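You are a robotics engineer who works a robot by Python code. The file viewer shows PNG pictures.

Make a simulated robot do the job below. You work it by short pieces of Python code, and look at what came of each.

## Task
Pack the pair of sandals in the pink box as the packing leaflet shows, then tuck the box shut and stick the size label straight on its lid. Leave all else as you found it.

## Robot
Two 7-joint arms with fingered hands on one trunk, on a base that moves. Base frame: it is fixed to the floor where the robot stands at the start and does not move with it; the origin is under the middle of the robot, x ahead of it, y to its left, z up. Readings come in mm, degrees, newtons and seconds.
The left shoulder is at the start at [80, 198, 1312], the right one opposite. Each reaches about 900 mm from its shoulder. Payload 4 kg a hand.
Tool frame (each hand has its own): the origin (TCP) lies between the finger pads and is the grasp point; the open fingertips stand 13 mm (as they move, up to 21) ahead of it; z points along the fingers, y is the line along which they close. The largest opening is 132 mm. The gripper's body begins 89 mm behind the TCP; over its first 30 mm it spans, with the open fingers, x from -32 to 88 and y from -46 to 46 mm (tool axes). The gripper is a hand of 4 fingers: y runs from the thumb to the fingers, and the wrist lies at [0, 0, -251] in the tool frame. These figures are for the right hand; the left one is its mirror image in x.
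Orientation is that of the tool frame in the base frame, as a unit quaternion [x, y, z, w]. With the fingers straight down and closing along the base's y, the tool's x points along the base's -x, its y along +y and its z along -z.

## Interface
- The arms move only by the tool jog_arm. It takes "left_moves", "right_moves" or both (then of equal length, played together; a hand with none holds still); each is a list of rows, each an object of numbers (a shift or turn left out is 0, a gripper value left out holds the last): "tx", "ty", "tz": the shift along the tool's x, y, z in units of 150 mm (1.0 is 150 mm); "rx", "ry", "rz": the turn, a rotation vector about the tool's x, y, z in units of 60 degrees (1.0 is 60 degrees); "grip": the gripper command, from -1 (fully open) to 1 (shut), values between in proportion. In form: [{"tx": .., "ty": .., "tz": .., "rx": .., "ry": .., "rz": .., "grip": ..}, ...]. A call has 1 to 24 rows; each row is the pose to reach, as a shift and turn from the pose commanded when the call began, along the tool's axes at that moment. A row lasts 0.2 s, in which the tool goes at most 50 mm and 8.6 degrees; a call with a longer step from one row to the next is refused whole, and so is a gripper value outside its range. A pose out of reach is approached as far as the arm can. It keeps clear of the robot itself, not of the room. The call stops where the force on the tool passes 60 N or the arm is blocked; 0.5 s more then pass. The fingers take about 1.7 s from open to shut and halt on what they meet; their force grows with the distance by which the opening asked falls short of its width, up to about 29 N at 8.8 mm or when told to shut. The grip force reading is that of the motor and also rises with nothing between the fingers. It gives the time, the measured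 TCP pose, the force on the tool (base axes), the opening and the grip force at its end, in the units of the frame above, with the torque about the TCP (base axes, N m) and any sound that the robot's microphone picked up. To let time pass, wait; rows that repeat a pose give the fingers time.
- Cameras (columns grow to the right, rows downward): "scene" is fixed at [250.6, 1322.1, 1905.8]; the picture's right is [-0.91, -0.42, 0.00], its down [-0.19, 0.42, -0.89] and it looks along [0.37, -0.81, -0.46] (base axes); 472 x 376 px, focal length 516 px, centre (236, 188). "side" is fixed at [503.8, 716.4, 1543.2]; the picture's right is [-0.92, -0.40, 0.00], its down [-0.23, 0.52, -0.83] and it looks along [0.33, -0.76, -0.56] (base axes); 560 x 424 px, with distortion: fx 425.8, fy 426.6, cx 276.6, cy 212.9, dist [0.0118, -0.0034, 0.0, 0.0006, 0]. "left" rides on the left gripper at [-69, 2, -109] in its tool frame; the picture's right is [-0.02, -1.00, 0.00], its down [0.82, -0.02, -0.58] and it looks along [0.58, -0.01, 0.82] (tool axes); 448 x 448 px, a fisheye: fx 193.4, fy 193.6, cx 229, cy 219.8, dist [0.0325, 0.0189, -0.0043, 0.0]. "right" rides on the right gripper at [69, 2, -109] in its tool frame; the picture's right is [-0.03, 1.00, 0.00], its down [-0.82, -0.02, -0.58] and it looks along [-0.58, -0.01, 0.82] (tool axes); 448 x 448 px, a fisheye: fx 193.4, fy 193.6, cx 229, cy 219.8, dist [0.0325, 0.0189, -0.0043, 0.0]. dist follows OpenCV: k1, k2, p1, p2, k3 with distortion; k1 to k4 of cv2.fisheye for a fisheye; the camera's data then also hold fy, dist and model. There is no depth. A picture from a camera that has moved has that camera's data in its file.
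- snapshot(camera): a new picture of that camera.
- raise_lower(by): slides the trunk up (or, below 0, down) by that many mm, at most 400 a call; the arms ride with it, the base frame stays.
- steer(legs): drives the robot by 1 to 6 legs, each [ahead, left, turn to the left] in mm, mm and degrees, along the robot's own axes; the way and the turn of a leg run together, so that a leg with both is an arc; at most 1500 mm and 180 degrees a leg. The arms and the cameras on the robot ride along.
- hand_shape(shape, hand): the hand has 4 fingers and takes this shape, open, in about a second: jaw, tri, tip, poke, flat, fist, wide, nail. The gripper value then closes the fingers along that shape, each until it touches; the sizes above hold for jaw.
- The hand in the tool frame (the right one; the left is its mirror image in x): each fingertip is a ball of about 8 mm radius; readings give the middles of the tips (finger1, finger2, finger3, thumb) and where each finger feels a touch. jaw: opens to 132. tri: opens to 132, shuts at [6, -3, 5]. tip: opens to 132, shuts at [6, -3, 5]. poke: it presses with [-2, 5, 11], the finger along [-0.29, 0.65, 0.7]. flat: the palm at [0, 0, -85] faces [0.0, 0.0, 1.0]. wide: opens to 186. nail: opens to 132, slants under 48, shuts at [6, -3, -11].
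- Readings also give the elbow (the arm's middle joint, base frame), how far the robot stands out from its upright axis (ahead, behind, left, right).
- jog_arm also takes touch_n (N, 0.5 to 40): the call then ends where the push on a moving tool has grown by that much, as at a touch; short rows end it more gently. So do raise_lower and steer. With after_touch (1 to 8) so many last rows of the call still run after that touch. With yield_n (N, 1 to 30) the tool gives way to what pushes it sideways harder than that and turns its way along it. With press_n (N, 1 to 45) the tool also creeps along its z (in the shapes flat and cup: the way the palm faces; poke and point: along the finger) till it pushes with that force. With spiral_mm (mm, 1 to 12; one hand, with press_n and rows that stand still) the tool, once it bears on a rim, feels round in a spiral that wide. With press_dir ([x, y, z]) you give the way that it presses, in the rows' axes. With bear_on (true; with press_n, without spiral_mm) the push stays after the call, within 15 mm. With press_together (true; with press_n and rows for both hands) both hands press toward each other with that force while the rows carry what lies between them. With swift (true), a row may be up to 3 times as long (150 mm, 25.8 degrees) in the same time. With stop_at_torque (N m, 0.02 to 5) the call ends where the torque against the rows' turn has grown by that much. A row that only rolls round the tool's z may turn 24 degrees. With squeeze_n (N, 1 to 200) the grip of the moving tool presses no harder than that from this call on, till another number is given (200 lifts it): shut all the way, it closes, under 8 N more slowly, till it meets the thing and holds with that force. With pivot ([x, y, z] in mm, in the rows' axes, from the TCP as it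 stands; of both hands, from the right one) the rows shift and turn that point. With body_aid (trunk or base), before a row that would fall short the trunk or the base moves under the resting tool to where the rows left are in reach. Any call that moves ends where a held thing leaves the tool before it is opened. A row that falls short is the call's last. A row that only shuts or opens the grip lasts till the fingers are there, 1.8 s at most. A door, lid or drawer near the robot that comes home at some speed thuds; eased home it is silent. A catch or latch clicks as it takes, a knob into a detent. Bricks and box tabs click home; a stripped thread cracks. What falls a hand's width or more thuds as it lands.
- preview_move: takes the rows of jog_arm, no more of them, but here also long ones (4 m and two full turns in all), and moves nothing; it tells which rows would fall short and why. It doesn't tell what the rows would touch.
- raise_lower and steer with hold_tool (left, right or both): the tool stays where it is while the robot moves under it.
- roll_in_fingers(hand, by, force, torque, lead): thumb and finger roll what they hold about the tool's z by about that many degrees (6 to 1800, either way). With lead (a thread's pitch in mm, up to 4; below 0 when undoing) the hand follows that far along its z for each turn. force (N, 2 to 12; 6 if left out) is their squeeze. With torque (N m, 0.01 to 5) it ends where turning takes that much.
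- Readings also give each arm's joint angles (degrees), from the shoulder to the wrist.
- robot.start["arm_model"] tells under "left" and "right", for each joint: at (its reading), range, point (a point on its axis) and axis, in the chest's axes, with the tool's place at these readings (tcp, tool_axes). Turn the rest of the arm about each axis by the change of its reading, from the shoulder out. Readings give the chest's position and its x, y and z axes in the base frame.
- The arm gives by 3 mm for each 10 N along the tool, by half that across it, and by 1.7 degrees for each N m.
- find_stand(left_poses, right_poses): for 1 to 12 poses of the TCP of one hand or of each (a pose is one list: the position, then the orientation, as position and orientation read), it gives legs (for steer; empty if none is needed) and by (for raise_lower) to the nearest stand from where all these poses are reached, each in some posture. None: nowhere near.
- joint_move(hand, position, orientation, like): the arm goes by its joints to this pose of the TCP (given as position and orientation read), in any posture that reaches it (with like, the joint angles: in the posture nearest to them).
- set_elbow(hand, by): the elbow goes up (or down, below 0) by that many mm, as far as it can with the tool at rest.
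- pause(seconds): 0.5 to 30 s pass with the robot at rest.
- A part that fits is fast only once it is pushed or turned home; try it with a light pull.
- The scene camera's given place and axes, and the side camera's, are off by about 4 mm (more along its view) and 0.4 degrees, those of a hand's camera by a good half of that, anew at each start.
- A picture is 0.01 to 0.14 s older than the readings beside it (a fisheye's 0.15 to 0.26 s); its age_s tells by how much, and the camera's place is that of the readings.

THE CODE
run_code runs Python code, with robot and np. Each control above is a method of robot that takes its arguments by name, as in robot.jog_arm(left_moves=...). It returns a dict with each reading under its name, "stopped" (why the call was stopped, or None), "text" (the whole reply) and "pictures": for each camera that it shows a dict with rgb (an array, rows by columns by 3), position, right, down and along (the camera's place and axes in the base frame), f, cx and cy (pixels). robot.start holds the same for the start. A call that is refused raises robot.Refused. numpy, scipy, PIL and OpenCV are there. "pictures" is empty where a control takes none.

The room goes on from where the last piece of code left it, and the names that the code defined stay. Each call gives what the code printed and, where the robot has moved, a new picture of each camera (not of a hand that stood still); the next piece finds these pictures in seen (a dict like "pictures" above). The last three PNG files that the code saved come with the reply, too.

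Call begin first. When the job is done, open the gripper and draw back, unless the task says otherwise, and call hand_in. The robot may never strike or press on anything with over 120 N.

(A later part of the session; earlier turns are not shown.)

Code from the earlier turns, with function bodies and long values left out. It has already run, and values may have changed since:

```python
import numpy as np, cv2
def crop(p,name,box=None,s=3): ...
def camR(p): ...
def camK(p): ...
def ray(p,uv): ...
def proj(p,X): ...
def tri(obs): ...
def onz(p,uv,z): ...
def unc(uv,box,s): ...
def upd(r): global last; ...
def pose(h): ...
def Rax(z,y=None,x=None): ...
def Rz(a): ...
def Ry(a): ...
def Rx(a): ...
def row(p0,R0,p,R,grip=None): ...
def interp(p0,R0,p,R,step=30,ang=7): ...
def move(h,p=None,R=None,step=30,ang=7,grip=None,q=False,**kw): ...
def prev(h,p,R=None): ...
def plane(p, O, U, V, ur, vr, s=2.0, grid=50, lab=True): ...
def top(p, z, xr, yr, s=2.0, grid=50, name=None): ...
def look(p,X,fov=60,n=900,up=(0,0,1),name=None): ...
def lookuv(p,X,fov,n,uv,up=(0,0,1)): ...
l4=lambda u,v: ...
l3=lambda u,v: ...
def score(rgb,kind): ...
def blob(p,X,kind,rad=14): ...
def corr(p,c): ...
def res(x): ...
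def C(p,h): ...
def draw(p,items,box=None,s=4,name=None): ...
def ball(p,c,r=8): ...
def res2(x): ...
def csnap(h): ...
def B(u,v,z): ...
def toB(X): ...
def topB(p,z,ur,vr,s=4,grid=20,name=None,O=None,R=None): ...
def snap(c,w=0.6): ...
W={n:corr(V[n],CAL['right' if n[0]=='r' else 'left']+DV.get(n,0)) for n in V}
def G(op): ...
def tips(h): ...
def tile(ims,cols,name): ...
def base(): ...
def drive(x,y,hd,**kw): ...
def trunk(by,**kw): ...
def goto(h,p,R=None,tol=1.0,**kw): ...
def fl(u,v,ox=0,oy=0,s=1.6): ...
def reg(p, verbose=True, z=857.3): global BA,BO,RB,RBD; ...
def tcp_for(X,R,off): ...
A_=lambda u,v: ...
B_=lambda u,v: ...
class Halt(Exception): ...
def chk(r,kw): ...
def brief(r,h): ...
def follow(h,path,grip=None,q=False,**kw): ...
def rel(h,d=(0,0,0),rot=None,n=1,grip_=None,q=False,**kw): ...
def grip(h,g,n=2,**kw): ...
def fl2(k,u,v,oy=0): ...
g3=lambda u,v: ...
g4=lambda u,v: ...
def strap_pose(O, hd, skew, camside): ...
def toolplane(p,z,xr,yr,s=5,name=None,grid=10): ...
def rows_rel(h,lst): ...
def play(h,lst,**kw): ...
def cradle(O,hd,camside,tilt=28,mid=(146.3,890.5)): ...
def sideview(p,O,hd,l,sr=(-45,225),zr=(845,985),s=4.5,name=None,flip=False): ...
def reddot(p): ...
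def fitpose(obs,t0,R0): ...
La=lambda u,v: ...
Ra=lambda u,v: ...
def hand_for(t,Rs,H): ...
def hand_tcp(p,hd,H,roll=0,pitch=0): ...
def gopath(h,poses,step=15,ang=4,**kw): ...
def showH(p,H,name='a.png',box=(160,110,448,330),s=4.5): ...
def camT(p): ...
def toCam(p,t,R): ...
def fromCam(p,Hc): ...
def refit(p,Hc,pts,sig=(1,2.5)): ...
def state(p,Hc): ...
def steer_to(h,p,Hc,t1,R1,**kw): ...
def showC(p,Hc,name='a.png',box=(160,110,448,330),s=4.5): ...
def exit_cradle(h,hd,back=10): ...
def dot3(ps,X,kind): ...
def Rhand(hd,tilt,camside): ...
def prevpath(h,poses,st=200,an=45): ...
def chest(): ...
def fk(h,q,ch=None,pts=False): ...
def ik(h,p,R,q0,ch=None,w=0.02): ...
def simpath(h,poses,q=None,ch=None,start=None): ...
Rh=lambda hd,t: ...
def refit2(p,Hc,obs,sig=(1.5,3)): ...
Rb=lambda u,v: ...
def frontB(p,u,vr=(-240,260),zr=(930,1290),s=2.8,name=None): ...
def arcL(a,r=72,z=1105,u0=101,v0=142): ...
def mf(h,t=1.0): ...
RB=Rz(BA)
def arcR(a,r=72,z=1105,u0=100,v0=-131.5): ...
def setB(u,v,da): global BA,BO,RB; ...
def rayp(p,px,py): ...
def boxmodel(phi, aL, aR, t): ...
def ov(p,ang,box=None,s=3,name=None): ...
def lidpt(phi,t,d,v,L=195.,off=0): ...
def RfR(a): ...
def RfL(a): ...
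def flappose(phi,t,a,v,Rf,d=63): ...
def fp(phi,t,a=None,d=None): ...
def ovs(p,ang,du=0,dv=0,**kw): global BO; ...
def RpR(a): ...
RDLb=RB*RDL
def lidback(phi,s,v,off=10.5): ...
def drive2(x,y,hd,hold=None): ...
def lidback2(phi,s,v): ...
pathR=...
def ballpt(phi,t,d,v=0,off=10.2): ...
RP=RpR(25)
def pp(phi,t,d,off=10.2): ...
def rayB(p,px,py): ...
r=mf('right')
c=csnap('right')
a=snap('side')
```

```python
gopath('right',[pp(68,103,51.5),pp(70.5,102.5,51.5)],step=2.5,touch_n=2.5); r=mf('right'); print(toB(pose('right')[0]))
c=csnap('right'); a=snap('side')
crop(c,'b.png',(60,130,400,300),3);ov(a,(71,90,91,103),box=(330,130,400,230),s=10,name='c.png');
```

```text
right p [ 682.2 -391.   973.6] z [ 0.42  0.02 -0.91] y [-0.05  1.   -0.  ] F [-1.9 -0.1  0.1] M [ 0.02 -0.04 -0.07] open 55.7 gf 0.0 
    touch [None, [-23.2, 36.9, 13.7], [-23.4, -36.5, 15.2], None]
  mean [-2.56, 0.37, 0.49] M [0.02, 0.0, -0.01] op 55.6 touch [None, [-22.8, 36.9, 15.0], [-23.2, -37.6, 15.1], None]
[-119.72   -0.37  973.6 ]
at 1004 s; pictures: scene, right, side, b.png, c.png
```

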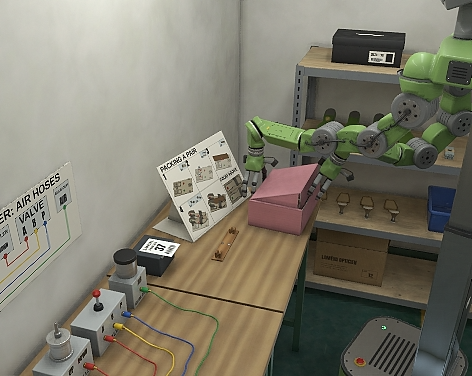

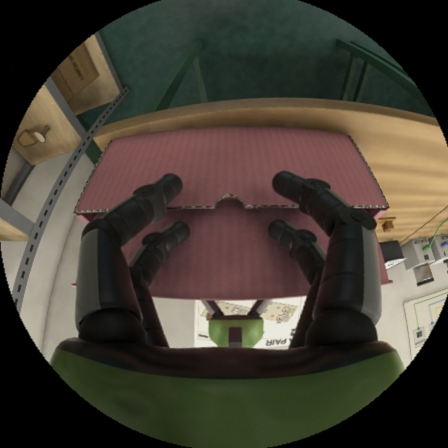

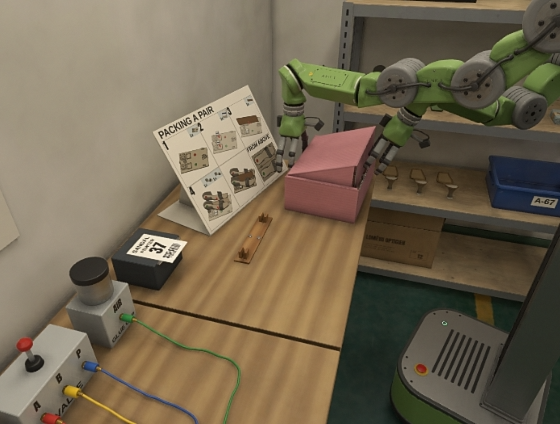

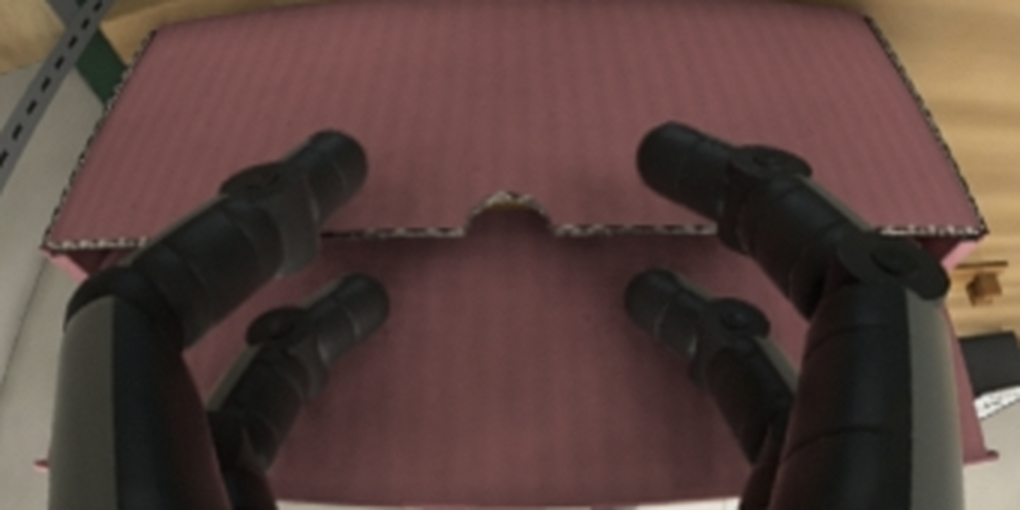

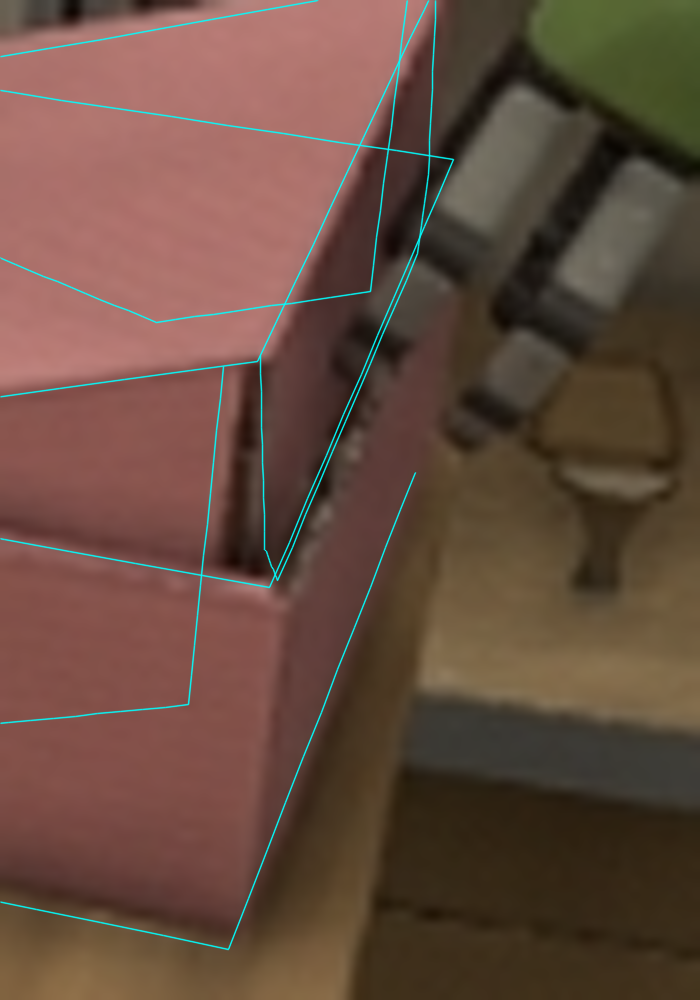

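```python
gopath('left',[(B(136,5,940),RDLb),(B(136,5,1010),RDLb)],step=12)
mf('right')
def lidtop(phi,s,v,off=10.2,zt=11):
    ph=np.radians(phi)
    return B(99.5-s*np.sin(ph)+off*np.cos(ph)+18,v,961+s*np.cos(ph)+off*np.sin(ph)+zt)
print(toB(lidtop(71,135,5)))
prevpath('left',[(B(60,5,1050),RDLb),(lidtop(71,135,5,25),RDLb),(lidtop(71,135,5),RDLb)])
```

```text
left p [ 936.  -372.5 1008.9] z [ 0.  0. -1.] y [ 0.05 -1.   -0.  ] F [ 0.9  0.6 -0.2] M [ 0.01 -0.01 -0.04] open 110.1 gf 0.1 
  mean [-2.25, -0.16, 0.52] M [0.03, 0.01, 0.01] op 55.6 touch [None, [-24.0, 36.3, 15.4], [-22.8, -36.2, 14.7], None]
[  -6.82    5.   1025.6 ]
[1, 2, 3] left hand would fall short: row 2, 3 (row 2: the arm would meet the other arm; short by 10.0 mm and 0.0 degrees; another posture of the arm reaches the last pose; with body_aid the robot looks for a place from which the rows are in reach)
at 1007 s; pictures: scene, left, side
```

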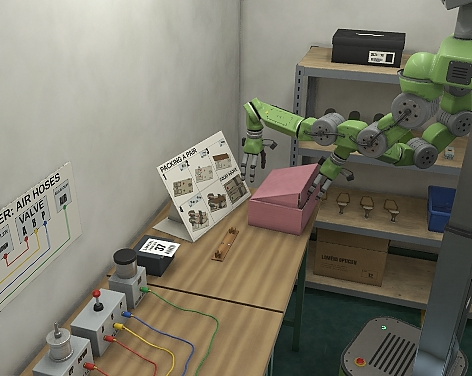

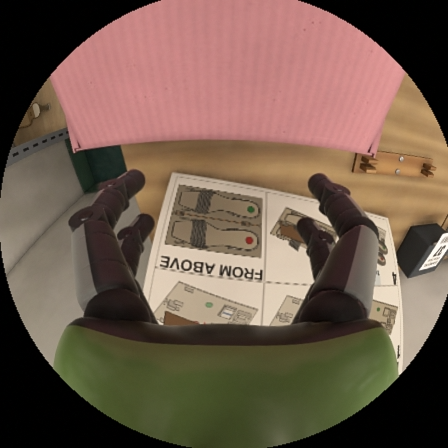

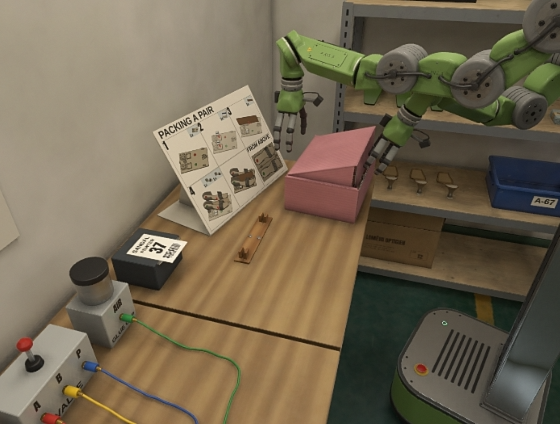

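```python
path=[(B(90,20,1035),RDLb),(lidtop(71,100,20,24),RDLb)]
prevpath('left',path+[(lidtop(73,100,20),RDLb)])
gopath('left',path,step=15,grip=G(70))
for off in [17,14,12,10,8,6]:
    gopath('left',[(lidtop(71,100,20,off),RDLb)],step=3)
    r=robot.pause(seconds=.5)
    if r.get('left_touch') and any(t is not None for t in r['left_touch']): print('touch',off,r['left_touch'],r['left_mean force']); break
print(toB(pose('left')[0]))
a=snap('side'); ov(a,(71,90,91,103),box=(270,90,420,230),s=6,name='c.png');
```

```text
[1, 2, 3] every row is in reach
left p [ 831.6 -363.3 1028.3] z [ 0. -0. -1.] y [ 0.06 -1.    0.  ] F [-0.1  0.8  0.4] M [-0.01  0.05  0.  ] open 69.9 gf 0.0 
left p [ 829.4 -364.  1020.1] z [-0. -0. -1.] y [ 0.06 -1.    0.  ] F [-0.4  0.3 -0.4] M [ 0.   -0.01  0.04] open 69.9 gf 0.0 
left p [ 828.3 -363.1 1018.1] z [ 0.    0.01 -1.  ] y [ 0.05 -1.   -0.01] F [-0.1  0.3 -0.2] M [-0.01 -0.03  0.01] open 69.9 gf 0.0 
left p [ 827.3 -362.2 1014.5] z [-0. -0. -1.] y [ 0.05 -1.    0.  ] F [ 0.1 -0.6 -0.5] M [0.   0.03 0.04] open 69.9 gf 0.2 
left p [ 828.  -364.8 1015.4] z [ 0.  0. -1.] y [ 0.06 -1.    0.  ] F [-0.2 -0.2  0.3] M [0.01 0.02 0.03] open 69.9 gf 0.0 
left p [ 826.2 -361.7 1011.6] z [-0.  0. -1.] y [ 0.05 -1.   -0.  ] F [0.3 0.5 0. ] M [0.01 0.   0.  ] open 69.9 gf 0.0 
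left p [ 824.6 -362.9 1010. ] z [ 0.  0. -1.] y [ 0.05 -1.    0.  ] F [-0.1 -0.3  1.6] M [-0.02 -0.02 -0.01] open 69.9 gf 0.1 
[  23.93   20.36 1010.  ]
at 1017 s; pictures: scene, left, side, c.png
```

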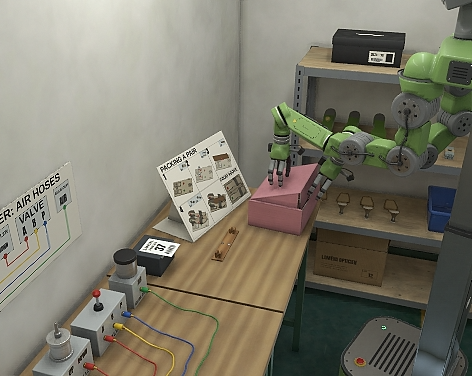

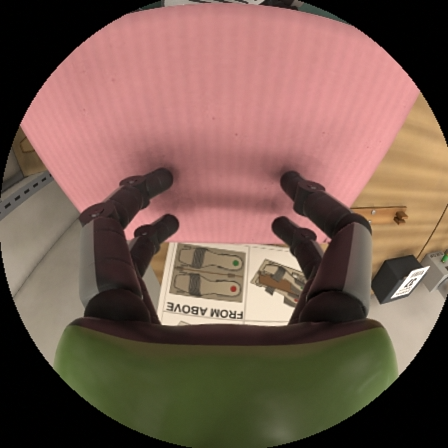

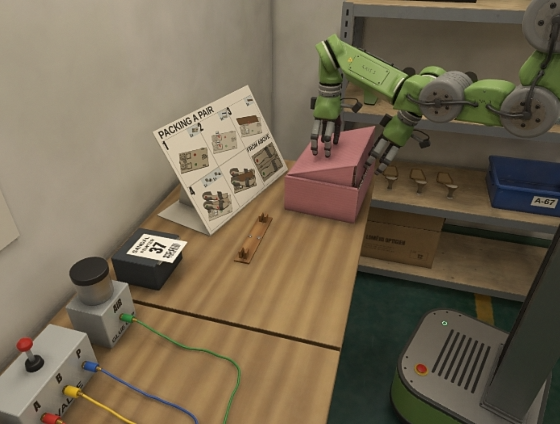

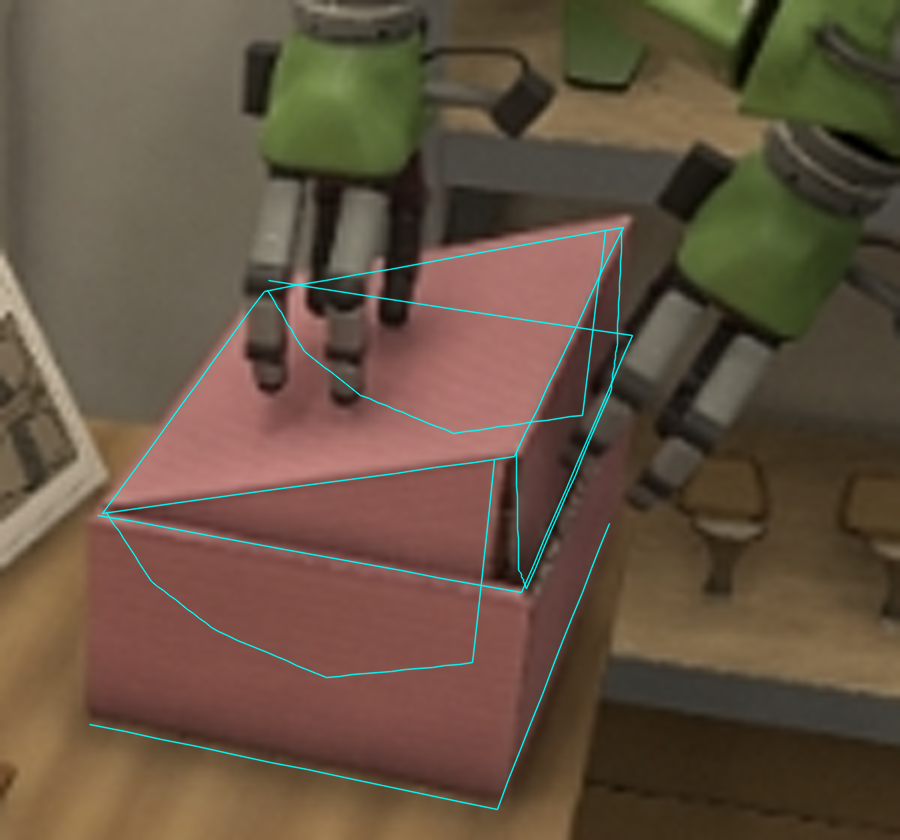

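```python
for off in [4.5,3,1.5,0,-1.5]:
    gopath('left',[(lidtop(71,100,20,off),RDLb)],step=3)
    r=robot.pause(seconds=.5)
    if r.get('left_touch') and any(t is not None for t in r['left_touch']): print('touch',off,r['left_touch'],r['left_mean force']); break
print(toB(pose('left')[0]))
pR,RR=pose('right')
gopath('right',[(pR+RB.apply([-10,0,1]),RR)],step=2)
gopath('right',[(pR+RB.apply([-50,-20,10]),RR)],step=12)
mf('left')
c=csnap('right'); a=snap('side')
crop(c,'b.png',(60,130,400,300),3); ov(a,(71,90,91,100),box=(270,90,420,230),s=6,name='c.png');
```

```text
left p [ 824.4 -363.7 1010.7] z [ 0.  0. -1.] y [ 0.05 -1.    0.  ] F [-0.2 -0.7  0.1] M [0.04 0.01 0.01] open 69.9 gf 0.1 
    touch [[-22.7, 44.2, 14.3], None, None, None]
touch 4.5 [[-22.7, 43.8, 14.4], None, None, None] [0.44, 0.21, 0.5]
[  23.69   19.57 1010.7 ]
right p [ 673.7 -392.2  975.9] z [ 0.43  0.01 -0.9 ] y [-0.05  1.   -0.01] F [-0.5  0.1 -0.7] M [-0.02 -0.01  0.01] open 55.2 gf 0.0 
right p [ 633.4 -413.1  982.8] z [ 0.42  0.03 -0.91] y [-0.05  1.    0.  ] F [0.5 0.  0.3] M [-0.04 -0.01 -0.01] open 55.3 gf 0.0 
  mean [-0.06, -0.05, 0.48] M [-0.02, -0.02, 0.04] op 70.0 touch None
at 1023 s; pictures: scene, right, side, b.png, c.png
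```

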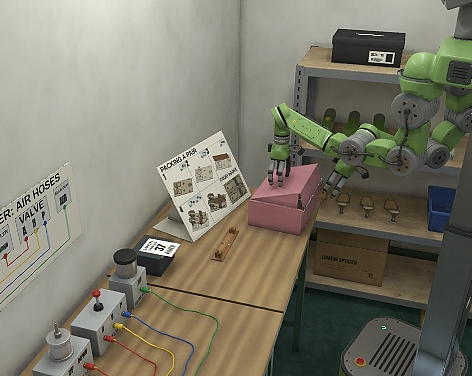

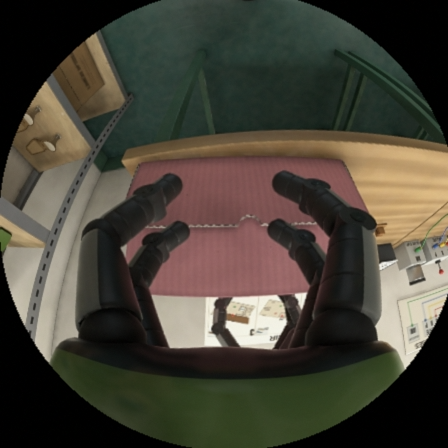

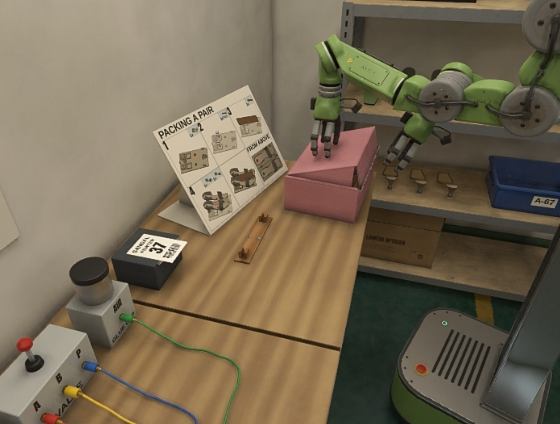

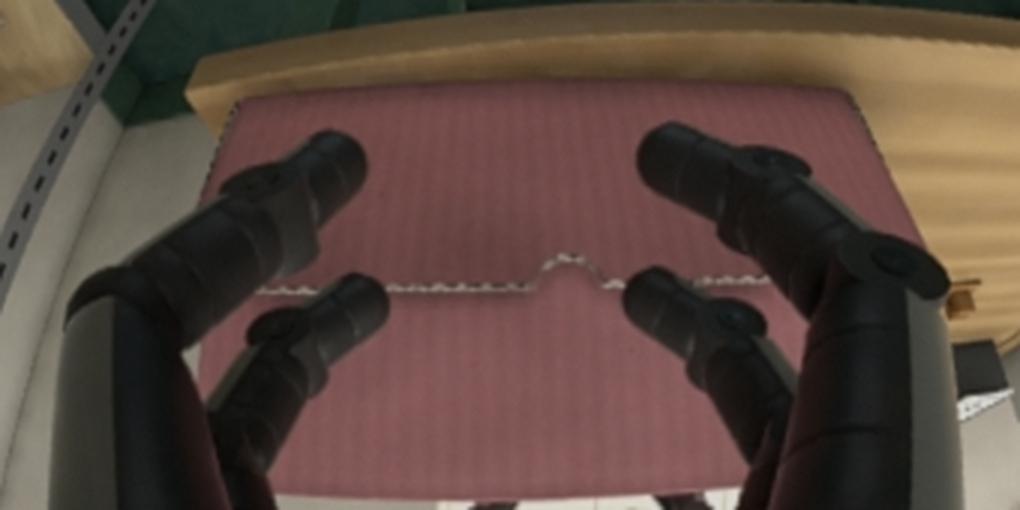

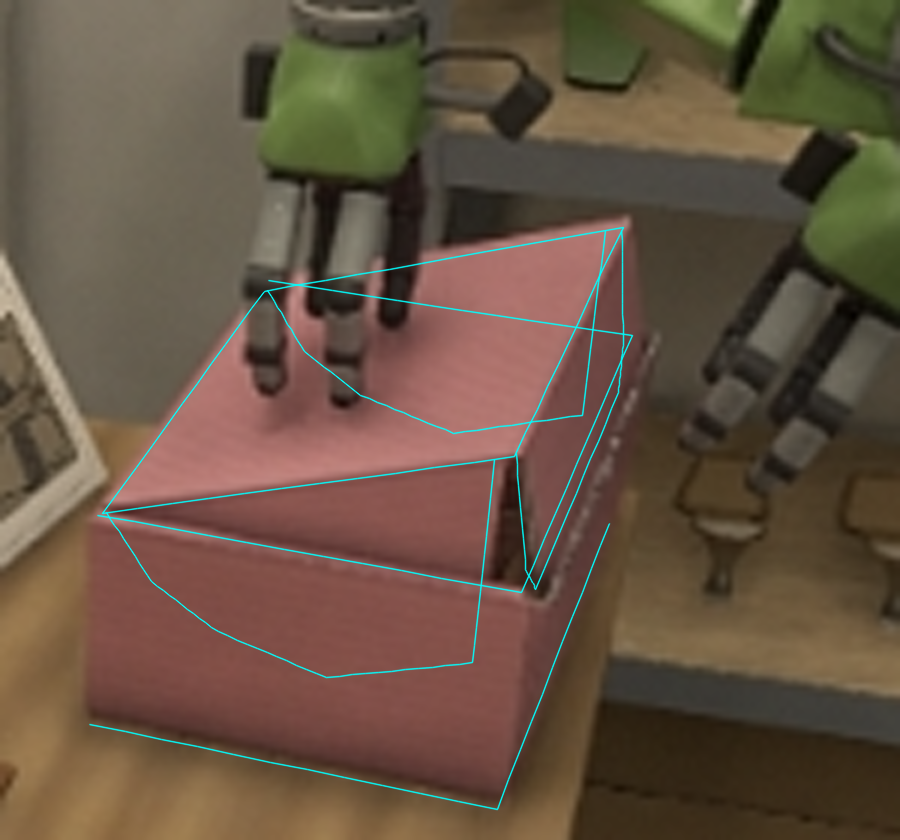

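```python
pR,RR=pose('right')
gopath('right',[(B(-185,-70,1000),RR)],step=15)
for ph in [74,77,80,83,86]:
    r=gopath('left',[(lidtop(ph,100,20,5),RDLb)],step=2,touch_n=6)
    r=mf('left',0.6); print(ph,toB(pose('left')[0]),[l for l in r['text'].split('\n') if 'sound' in l or 'click' in l])
c=csnap('right'); a=snap('side')
crop(c,'b.png',(60,130,400,300),3); ov(a,(86,90,91,92),box=(270,90,420,230),s=6,name='c.png');
```

```text
right p [ 620.8 -464.2  999.7] z [ 0.42  0.03 -0.91] y [-0.05  1.    0.  ] F [0.9 0.2 0.1] M [-0.03  0.    0.  ] open 55.3 gf 0.0 
left p [ 825.  -364.3 1005.4] z [ 0.   -0.01 -1.  ] y [ 0.05 -1.    0.01] F [0.1 0.8 3.4] M [-0.14  0.07  0.02] open 70.0 gf 0.0 
    touch [[-23.3, 45.4, 13.9], None, None, None]
  mean [0.04, 0.03, 2.41] M [-0.13, 0.02, -0.01] op 69.8 touch [[-22.7, 45.1, 13.7], None, None, None]
74 [  24.26   18.94 1005.4 ] []
left p [ 820.4 -363.4  999.6] z [-0. -0. -1.] y [ 0.05 -1.   -0.  ] F [ 2.1 -0.7  1.7] M [-0.14  0.01  0.08] open 69.8 gf 0.0 
    touch [[-23.2, 45.0, 14.1], None, None, None]
  mean [1.22, -0.57, 2.45] M [-0.12, 0.03, 0.09] op 69.8 touch [[-23.7, 45.2, 14.7], None, None, None]
77 [ 19.71  20.08 999.6 ] []
left p [ 820.1 -362.4  992.1] z [-0.01 -0.   -1.  ] y [ 0.05 -1.   -0.  ] F [-0.1 -1.3  2. ] M [-0.09  0.08  0.05] open 69.9 gf 0.0 
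    touch [[-23.0, 44.0, 14.4], None, None, None]
  mean [-0.22, -0.52, 1.67] M [-0.11, 0.09, -0.02] op 69.9 touch [[-23.3, 44.4, 13.9], None, None, None]
80 [ 19.47  21.09 992.1 ] []
left p [ 819.6 -363.2  989.8] z [ 0.  0. -1.] y [ 0.05 -1.   -0.  ] F [0.3 0.6 2. ] M [-0.06  0.06  0.  ] open 69.8 gf 0.1 
    touch [[-22.9, 43.4, 13.7], None, None, None]
  mean [-0.06, 0.31, 0.72] M [-0.06, 0.05, -0.01] op 69.8 touch [[-23.1, 43.4, 14.5], None, None, None]
83 [ 18.93  20.32 989.8 ] []
left p [ 819.3 -363.3  987.7] z [ 0. -0. -1.] y [ 0.05 -1.    0.  ] F [2.1 1.1 4.2] M [-0.2   0.12  0.09] open 69.8 gf 0.0 
    touch [[-23.4, 43.8, 14.2], None, None, None]
  mean [1.38, 1.21, 4.84] M [-0.19, 0.11, 0.02] op 69.8 touch [[-23.6, 44.3, 13.9], None, None, None]
86 [ 18.62  20.24 987.7 ] []
at 1034 s; pictures: scene, right, left, side, b.png, c.png
```

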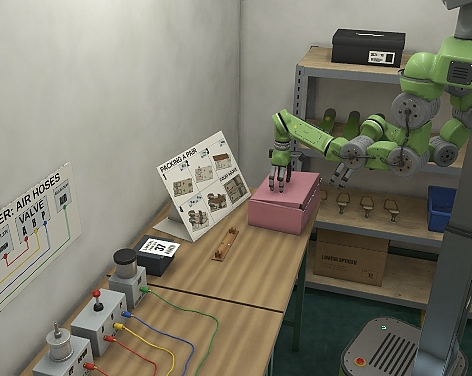

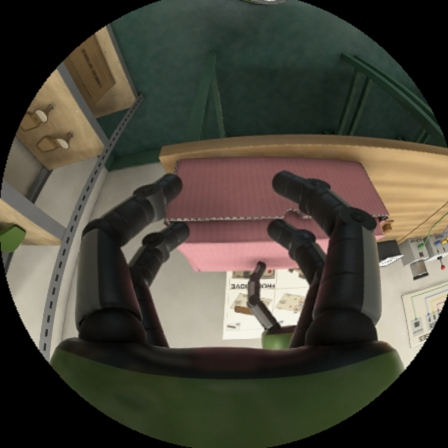

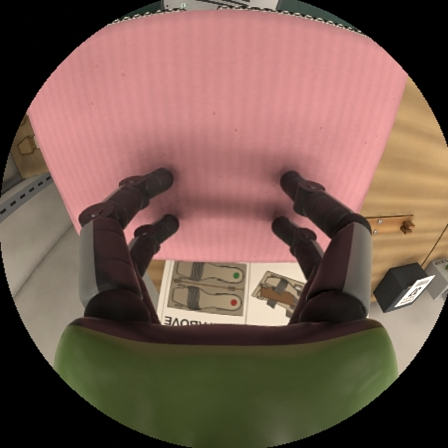

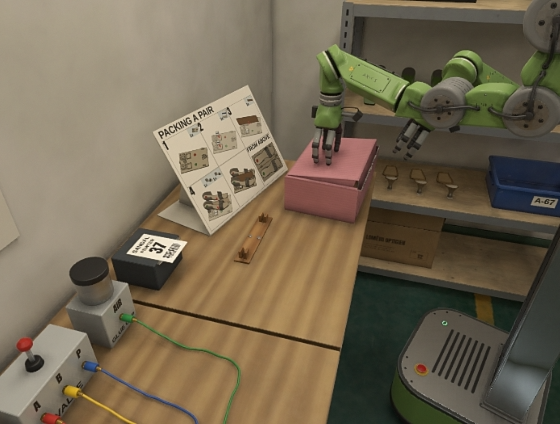

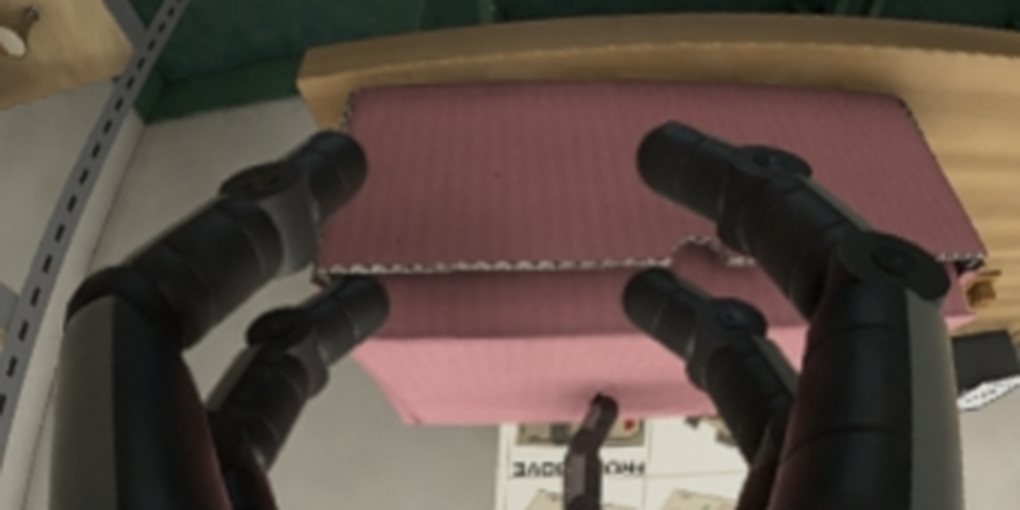

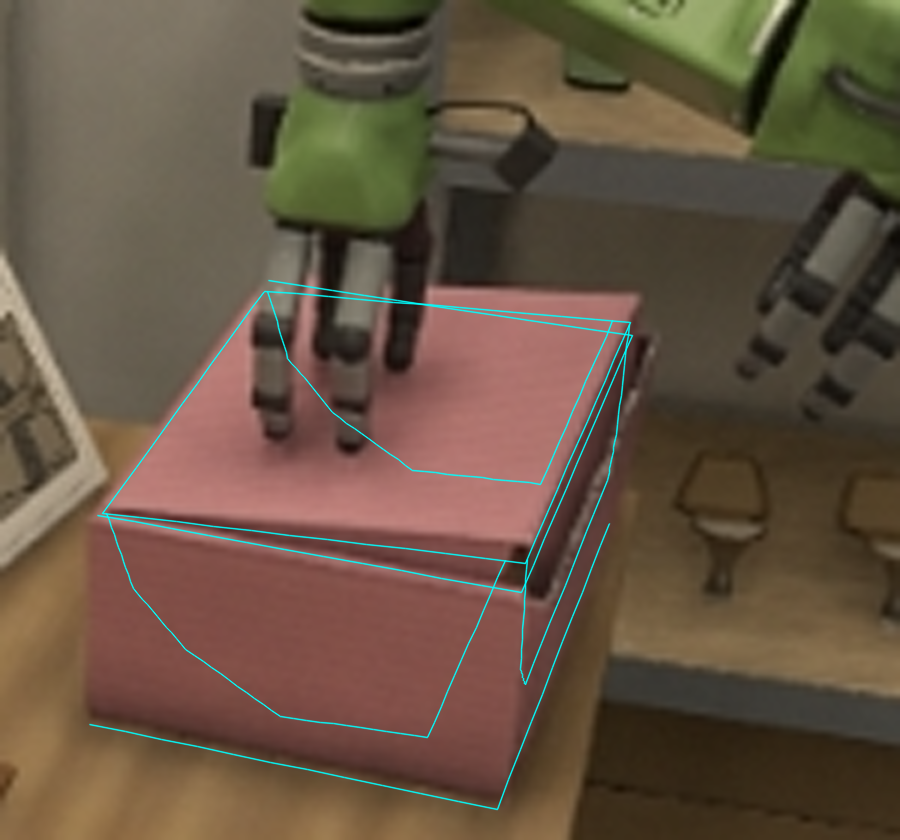

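```python
def snd(r): return [l for l in r['text'].split('\n') if any(k in l.lower() for k in ['sound','click','heard','thud','crack'])]
pL,RL=pose('left')
for i in range(5):
    r=robot.jog_arm(left_moves=[{'tz':1.0/150}]*4); upd(r)
    print(toB(np.array(r['left_position'])).round(1),r.get('left_mean force'),r['left_moment'],r['stopped'],snd(r))
    if r['left_ft_force'][2]>10: break
a=snap('side'); ov(a,(86,90,91,92),box=(270,90,420,230),s=6,name='c.png');
```

```text
[ 18.9  19.7 987.7] [-0.39, 2.0, 7.17] [-0.31, 0.13, -0.05] None []
[ 19.   20.4 987.3] [-0.99, 2.17, 8.6] [-0.29, 0.18, -0.08] None []
[ 19.   20.1 987.3] [-0.96, 2.83, 10.86] [-0.3, 0.27, -0.11] None []
at 1038 s; pictures: scene, side, c.png
```

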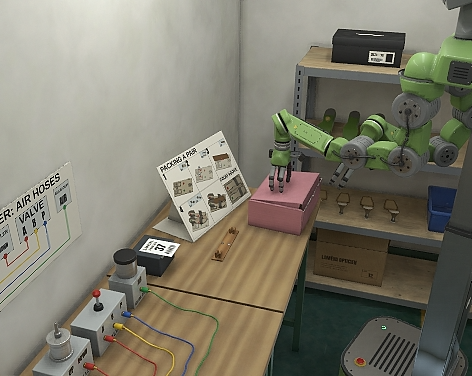

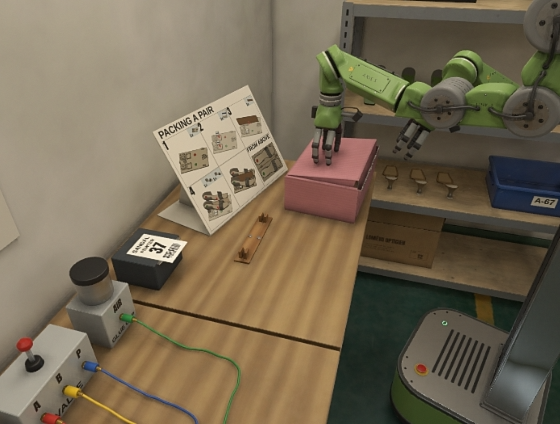

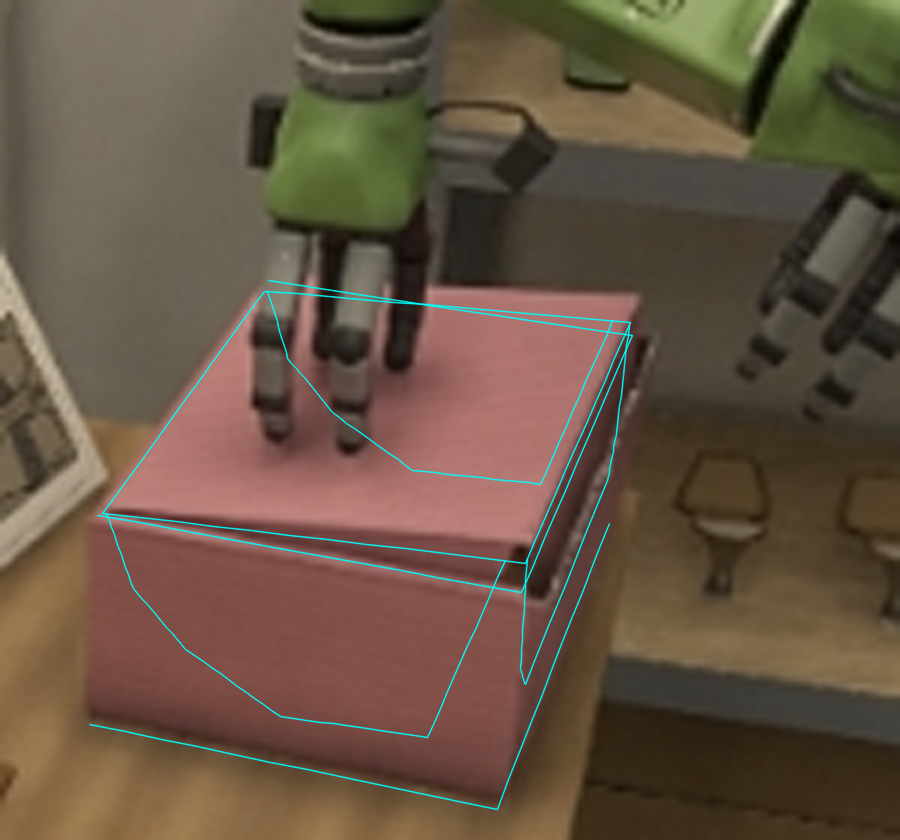

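```python
r=robot.jog_arm(left_moves=[{'tz':-3/150},{'tz':-6/150},{'tz':-7/150},{'tz':-7/150},{'tz':-7/150}]); upd(r); print(toB(np.array(r['left_position'])).round(1),r.get('left_mean force'))
def findpics(o,name,depth=0):
    if isinstance(o,dict):
        if 'rgb' in o: 
            if o['rgb'].shape[0]==448: print(name,np.round(o['position']),np.round(o['along'],2))
            return
        if depth<2:
            for k,v in o.items(): findpics(v,f'{name}[{k!r}]',depth+1)
    elif isinstance(o,(list,tuple)) and depth<2 and len(o)<40:
        for i,v in enumerate(o): findpics(v,f'{name}[{i}]',depth+1)
for k,v in list(globals().items()):
    if not k.startswith('_'): findpics(v,k)
```

```text
[ 20.   19.5 988.2] [-0.03, 0.48, 0.47]
seen['right'] [ 510. -467. 1069.] [ 0.87  0.03 -0.5 ]
seen['left'] [ 750. -369. 1094.] [ 0.58  0.04 -0.82]
S['pictures']['right'] [ 469. -149. 1131.] [ 0.58 -0.01 -0.82]
S['pictures']['left'] [ 551.  324. 1132.] [-0.58 -0.01 -0.82]
P0['right'] [ 469. -149. 1131.] [ 0.58 -0.01 -0.82]
P0['left'] [ 551.  324. 1132.] [-0.58 -0.01 -0.82]
c [ 514. -466. 1065.] [ 0.87  0.03 -0.5 ]
last['pictures']['right'] [ 469. -149. 1131.] [ 0.58 -0.01 -0.82]
last['pictures']['left'] [ 551.  324. 1132.] [-0.58 -0.01 -0.82]
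V['r0'] [ 756. -445. 1097.] [ 0.57  0.06 -0.82]
V['r1'] [ 744. -350. 1099.] [ 0.57  0.05 -0.82]
V['r2'] [ 756. -453. 1129.] [ 0.36  0.45 -0.82]
V['r3'] [ 806. -467. 1128.] [-0.06  0.57 -0.82]
V['r4'] [ 731. -407. 1129.] [ 0.58  0.05 -0.82]
V['r5'] [ 794. -330. 1128.] [ 0.05 -0.58 -0.81]
V['r6'] [ 720. -363. 1208.] [ 0.5  -0.3  -0.81]
V['r7'] [ 701. -235. 1208.] [ 0.57  0.05 -0.82]
V['r8'] [ 692. -108. 1141.] [ 0.57  0.06 -0.82]
V['r9'] [ 727.    2. 1128.] [ 0.27 -0.51 -0.82]
V['r10'] [ 712.  -86. 1130.] [ 0.57  0.06 -0.82]
V['r11'] [ 742. -159. 1128.] [ 0.31  0.49 -0.82]
V['l0'] [ 731.  126. 1128.] [ 0.58  0.01 -0.82]
V['l1'] [ 811.  112. 1129.] [ 0.57  0.07 -0.82]
V['l2'] [ 788.    9. 1128.] [ 0.57  0.06 -0.82]
V['l3'] [ 774.   11. 1138.] [ 0.38 -0.43 -0.82]
V['l4'] [ 751.   -1. 1140.] [ 0.58  0.01 -0.82]
V['l5'] [ 786.  -22. 1138.] [ 0.28  0.51 -0.82]
V['l6'] [ 660.  -39. 1119.] [ 0.57  0.08 -0.82]
V['l7'] [ 649.   90. 1128.] [ 0.57  0.08 -0.81]
p [ 868.  -18. 1210.] [ 0.1  -0.57 -0.82]
q [ 651.  219. 1191.] [ 0.58  0.02 -0.81]
W['r0'] [ 757. -444. 1092.] [ 0.57  0.05 -0.82]
W['r1'] [ 746. -349. 1094.] [ 0.57  0.05 -0.82]
W['r2'] [ 757. -450. 1124.] [ 0.36  0.45 -0.82]
W['r3'] [ 805. -466. 1123.] [-0.05  0.57 -0.82]
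W['r4'] [ 733. -405. 1124.] [ 0.57  0.05 -0.82]
W['r5'] [ 795. -332. 1123.] [ 0.05 -0.58 -0.82]
W['r6'] [ 722. -362. 1202.] [ 0.49 -0.3  -0.82]
W['r7'] [ 702. -234. 1201.] [ 0.57  0.05 -0.82]
W['r8'] [ 693. -106. 1136.] [ 0.57  0.06 -0.82]
W['r9'] [ 729.    1. 1123.] [ 0.27 -0.51 -0.82]
W['r10'] [ 713.  -85. 1124.] [ 0.57  0.06 -0.82]
W['r11'] [ 742. -156. 1123.] [ 0.31  0.49 -0.82]
W['l0'] [ 732.  127. 1130.] [ 0.58  0.02 -0.82]
W['l1'] [ 812.  112. 1130.] [ 0.57  0.08 -0.82]
W['l2'] [ 790.   10. 1129.] [ 0.57  0.08 -0.82]
W['l3'] [ 775.   10. 1139.] [ 0.39 -0.42 -0.82]
W['l4'] [ 753.   -1. 1140.] [ 0.58  0.02 -0.82]
W['l5'] [ 786.  -21. 1139.] [ 0.27  0.51 -0.82]
W['l6'] [ 662.  -38. 1120.] [ 0.57  0.09 -0.82]
W['l7'] [ 651.   91. 1129.] [ 0.57  0.09 -0.81]
Vold['r1'] [ 691. -209. 1231.] [ 0.58 -0.01 -0.82]
Vold['l1'] [ 689.  196. 1235.] [ 0.14  0.56 -0.82]
Vold['r2'] [ 729. -410. 1208.] [ 0.57  0.07 -0.82]
Vold['l2'] [ 710.  148. 1186.] [ 0.58  0.02 -0.82]
Vold['l3'] [ 812.   71. 1179.] [ 0.55 -0.19 -0.81]
Vold['l4'] [ 758.   88. 1099.] [ 0.78 -0.62 -0.03]
Vold['l5'] [ 894.   19. 1096.] [ 0.83 -0.54 -0.11]
Vold['l6'] [ 949.    9. 1107.] [ 0.63 -0.77 -0.11]
Vold['l7'] [ 870.  112. 1164.] [ 0.58  0.04 -0.82]
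Vold['l8'] [ 806.  122. 1129.] [ 0.58  0.06 -0.81]
Vold['l9'] [ 709.    1. 1128.] [ 0.57  0.06 -0.82]
Vold['l10'] [ 652.  -40. 1109.] [ 0.57  0.07 -0.82]
Vold['l11'] [ 703.  103. 1166.] [ 0.45 -0.36 -0.81]
Vold['l12'] [ 716.   35. 1169.] [ 0.36  0.45 -0.82]
Vold['r3'] [ 749. -394. 1117.] [ 0.57  0.06 -0.82]
Vold['r4'] [ 746. -346. 1099.] [ 0.58  0.05 -0.82]
Vold['r5'] [ 808. -468. 1127.] [-0.07  0.58 -0.81]
Vold['r6'] [ 792. -332. 1129.] [ 0.05 -0.57 -0.82]
Vold['r7'] [ 757. -445. 1098.] [ 0.57  0.05 -0.82]
Vold['r0'] [ 469. -149. 1131.] [ 0.58 -0.01 -0.82]
Wold['r1'] [ 693. -208. 1226.] [ 0.57 -0.02 -0.82]
Wold['l1'] [ 688.  198. 1235.] [ 0.14  0.56 -0.82]
Wold['r2'] [ 731. -408. 1204.] [ 0.57  0.07 -0.82]
Wold['l2'] [ 711.  149. 1187.] [ 0.58  0.02 -0.82]
Wold['l3'] [ 814.   71. 1179.] [ 0.55 -0.18 -0.81]
Wold['l4'] [ 759.   90. 1101.] [ 0.79 -0.62 -0.03]
Wold['l5'] [ 894.   20. 1098.] [ 0.83 -0.54 -0.11]
Wold['l6'] [ 950.    9. 1108.] [ 0.63 -0.77 -0.11]
Wold['l7'] [ 872.  113. 1165.] [ 0.58  0.04 -0.82]
Wold['l8'] [ 810.  122. 1131.] [ 0.58  0.07 -0.81]
Wold['l9'] [ 711.    3. 1129.] [ 0.57  0.07 -0.82]
Wold['l10'] [ 653.  -38. 1110.] [ 0.57  0.08 -0.82]
Wold['l11'] [ 705.  103. 1167.] [ 0.46 -0.36 -0.81]
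Wold['l12'] [ 716.   37. 1170.] [ 0.36  0.46 -0.82]
Wold['r3'] [ 752. -394. 1113.] [ 0.57  0.06 -0.82]
Wold['r4'] [ 748. -344. 1094.] [ 0.57  0.05 -0.82]
Wold['r5'] [ 806. -466. 1123.] [-0.06  0.57 -0.82]
Wold['r6'] [ 794. -334. 1125.] [ 0.05 -0.57 -0.82]
Wold['r7'] [ 759. -444. 1093.] [ 0.57  0.05 -0.82]
Wold['r0'] [ 471. -148. 1126.] [ 0.57 -0.02 -0.82]
Wo['r1'] [ 693. -207. 1226.] [ 0.57 -0.02 -0.82]
Wo['l1'] [ 689.  197. 1236.] [ 0.13  0.56 -0.82]
Wo['r2'] [ 731. -408. 1203.] [ 0.57  0.07 -0.82]
Wo['l2'] [ 711.  148. 1187.] [ 0.58  0.03 -0.82]
Wo['l3'] [ 813.   71. 1180.] [ 0.56 -0.18 -0.81]
Wo['l4'] [ 759.   89. 1101.] [ 0.79 -0.61 -0.03]
Wo['l5'] [ 894.   19. 1098.] [ 0.84 -0.53 -0.11]
Wo['l6'] [ 950.    9. 1109.] [ 0.64 -0.76 -0.11]
Wo['l7'] [ 872.  112. 1165.] [ 0.58  0.05 -0.82]
Wo['l8'] [ 808.  123. 1130.] [ 0.58  0.07 -0.81]
Wo['l9'] [ 711.    2. 1129.] [ 0.57  0.07 -0.82]
Wo['l10'] [ 653.  -40. 1110.] [ 0.57  0.08 -0.82]
Wo['l11'] [ 705.  102. 1168.] [ 0.46 -0.36 -0.81]
Wo['l12'] [ 717.   37. 1170.] [ 0.35  0.46 -0.82]
Wo['r3'] [ 751. -392. 1112.] [ 0.57  0.06 -0.82]
Wo['r4'] [ 747. -344. 1094.] [ 0.57  0.05 -0.82]
Wo['r5'] [ 806. -466. 1122.] [-0.06  0.57 -0.82]
Wo['r6'] [ 794. -333. 1124.] [ 0.05 -0.57 -0.82]
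Wo['r7'] [ 759. -444. 1093.] [ 0.57  0.05 -0.82]
Wo['r0'] [ 471. -147. 1126.] [ 0.57 -0.02 -0.82]
ps [ 926.   45. 1007.] [ 0.48 -0.31 -0.82]
RV['a'] [ 745. -405. 1124.] [ 0.57  0.06 -0.82]
RV['red'] [ 781. -352. 1113.] [ 0.57  0.05 -0.82]
LV_['a'] [ 700.    4. 1128.] [ 0.1  -0.57 -0.82]
LV_['b'] [ 629.    6. 1131.] [ 0.1  -0.57 -0.82]
pr [ 710. -723. 1010.] [ 0.28  0.82 -0.5 ]
pl [ 727. -373. 1177.] [ 0.58 -0.42 -0.7 ]
SV['g1'] [ 622.  -53. 1034.] [ 0.81  0.11 -0.57]
SV['g2'] [ 761.  -27. 1080.] [ 0.57  0.07 -0.82]
SV['g3'] [ 802.   98. 1088.] [ 0.07 -0.57 -0.82]
SV['g4'] [ 832. -126. 1088.] [-0.07  0.57 -0.82]
SV['g5'] [ 817.  -12. 1088.] [-0.07  0.57 -0.82]
SV['h1'] [ 784.  -16. 1089.] [ 0.57  0.07 -0.82]
SV['h2'] [ 811.  114. 1113.] [ 0.57  0.07 -0.82]
p0_ [743.  42. 991.] [ 0.61 -0.24 -0.75]
p1_ [ 746.   42. 1007.] [ 0.61 -0.24 -0.75]
pr0 [844.  60. 984.] [ 0.33  0.62 -0.71]
pa [ 845.   61. 1001.] [ 0.33  0.62 -0.72]
pb [ 845.   61. 1001.] [ 0.33  0.62 -0.72]
pl2 [836. 417. 981.] [ 0.14 -0.93 -0.34]
ob_[0][0] [797. 407. 986.] [ 0.14 -0.93 -0.34]
ob_[1][0] [797. 407. 986.] [ 0.14 -0.93 -0.34]
ob_[2][0] [797. 407. 986.] [ 0.14 -0.93 -0.34]
ob_[3][0] [797. 407. 986.] [ 0.14 -0.93 -0.34]
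ob_[4][0] [797. 407. 986.] [ 0.14 -0.93 -0.34]
ob_[5][0] [ 834.   57. 1027.] [ 0.41  0.63 -0.66]
ob_[6][0] [ 834.   57. 1027.] [ 0.41  0.63 -0.66]
ob_[7][0] [ 834.   57. 1027.] [ 0.41  0.63 -0.66]
p2 [ 716. -281. 1129.] [ 0.57  0.1  -0.82]
pl0 [890. -57. 994.] [-0.6   0.27 -0.76]
LID['a'] [ 693. -403. 1128.] [ 0.98  0.15 -0.09]
LID['b'] [ 868.  -18. 1210.] [ 0.1  -0.57 -0.82]
l [ 874. -379. 1046.] [ 0.57  0.06 -0.82]
at 1039 s; pictures: scene, side
```

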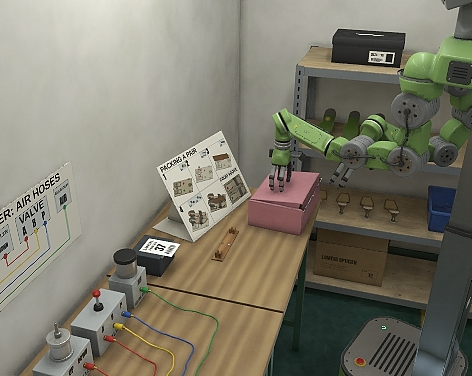

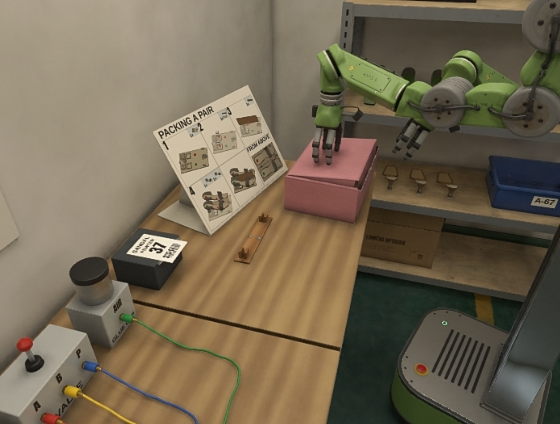

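```python
O0=np.array([821.,-394,0])+Rz(7.3).apply([0,10,0])
topB(W['r0'],865,(-110,110),(-150,150),s=3.6,grid=10,name='a.png',O=O0,R=Rz(7.3))
topB(W['r3'],865,(-110,110),(-150,150),s=3.6,grid=10,name='b.png',O=O0,R=Rz(7.3))
topB(W['r5'],865,(-110,110),(-150,150),s=3.6,grid=10,name='c.png',O=O0,R=Rz(7.3))
```

```text
at 1039 s; pictures: a.png, b.png, c.png
```

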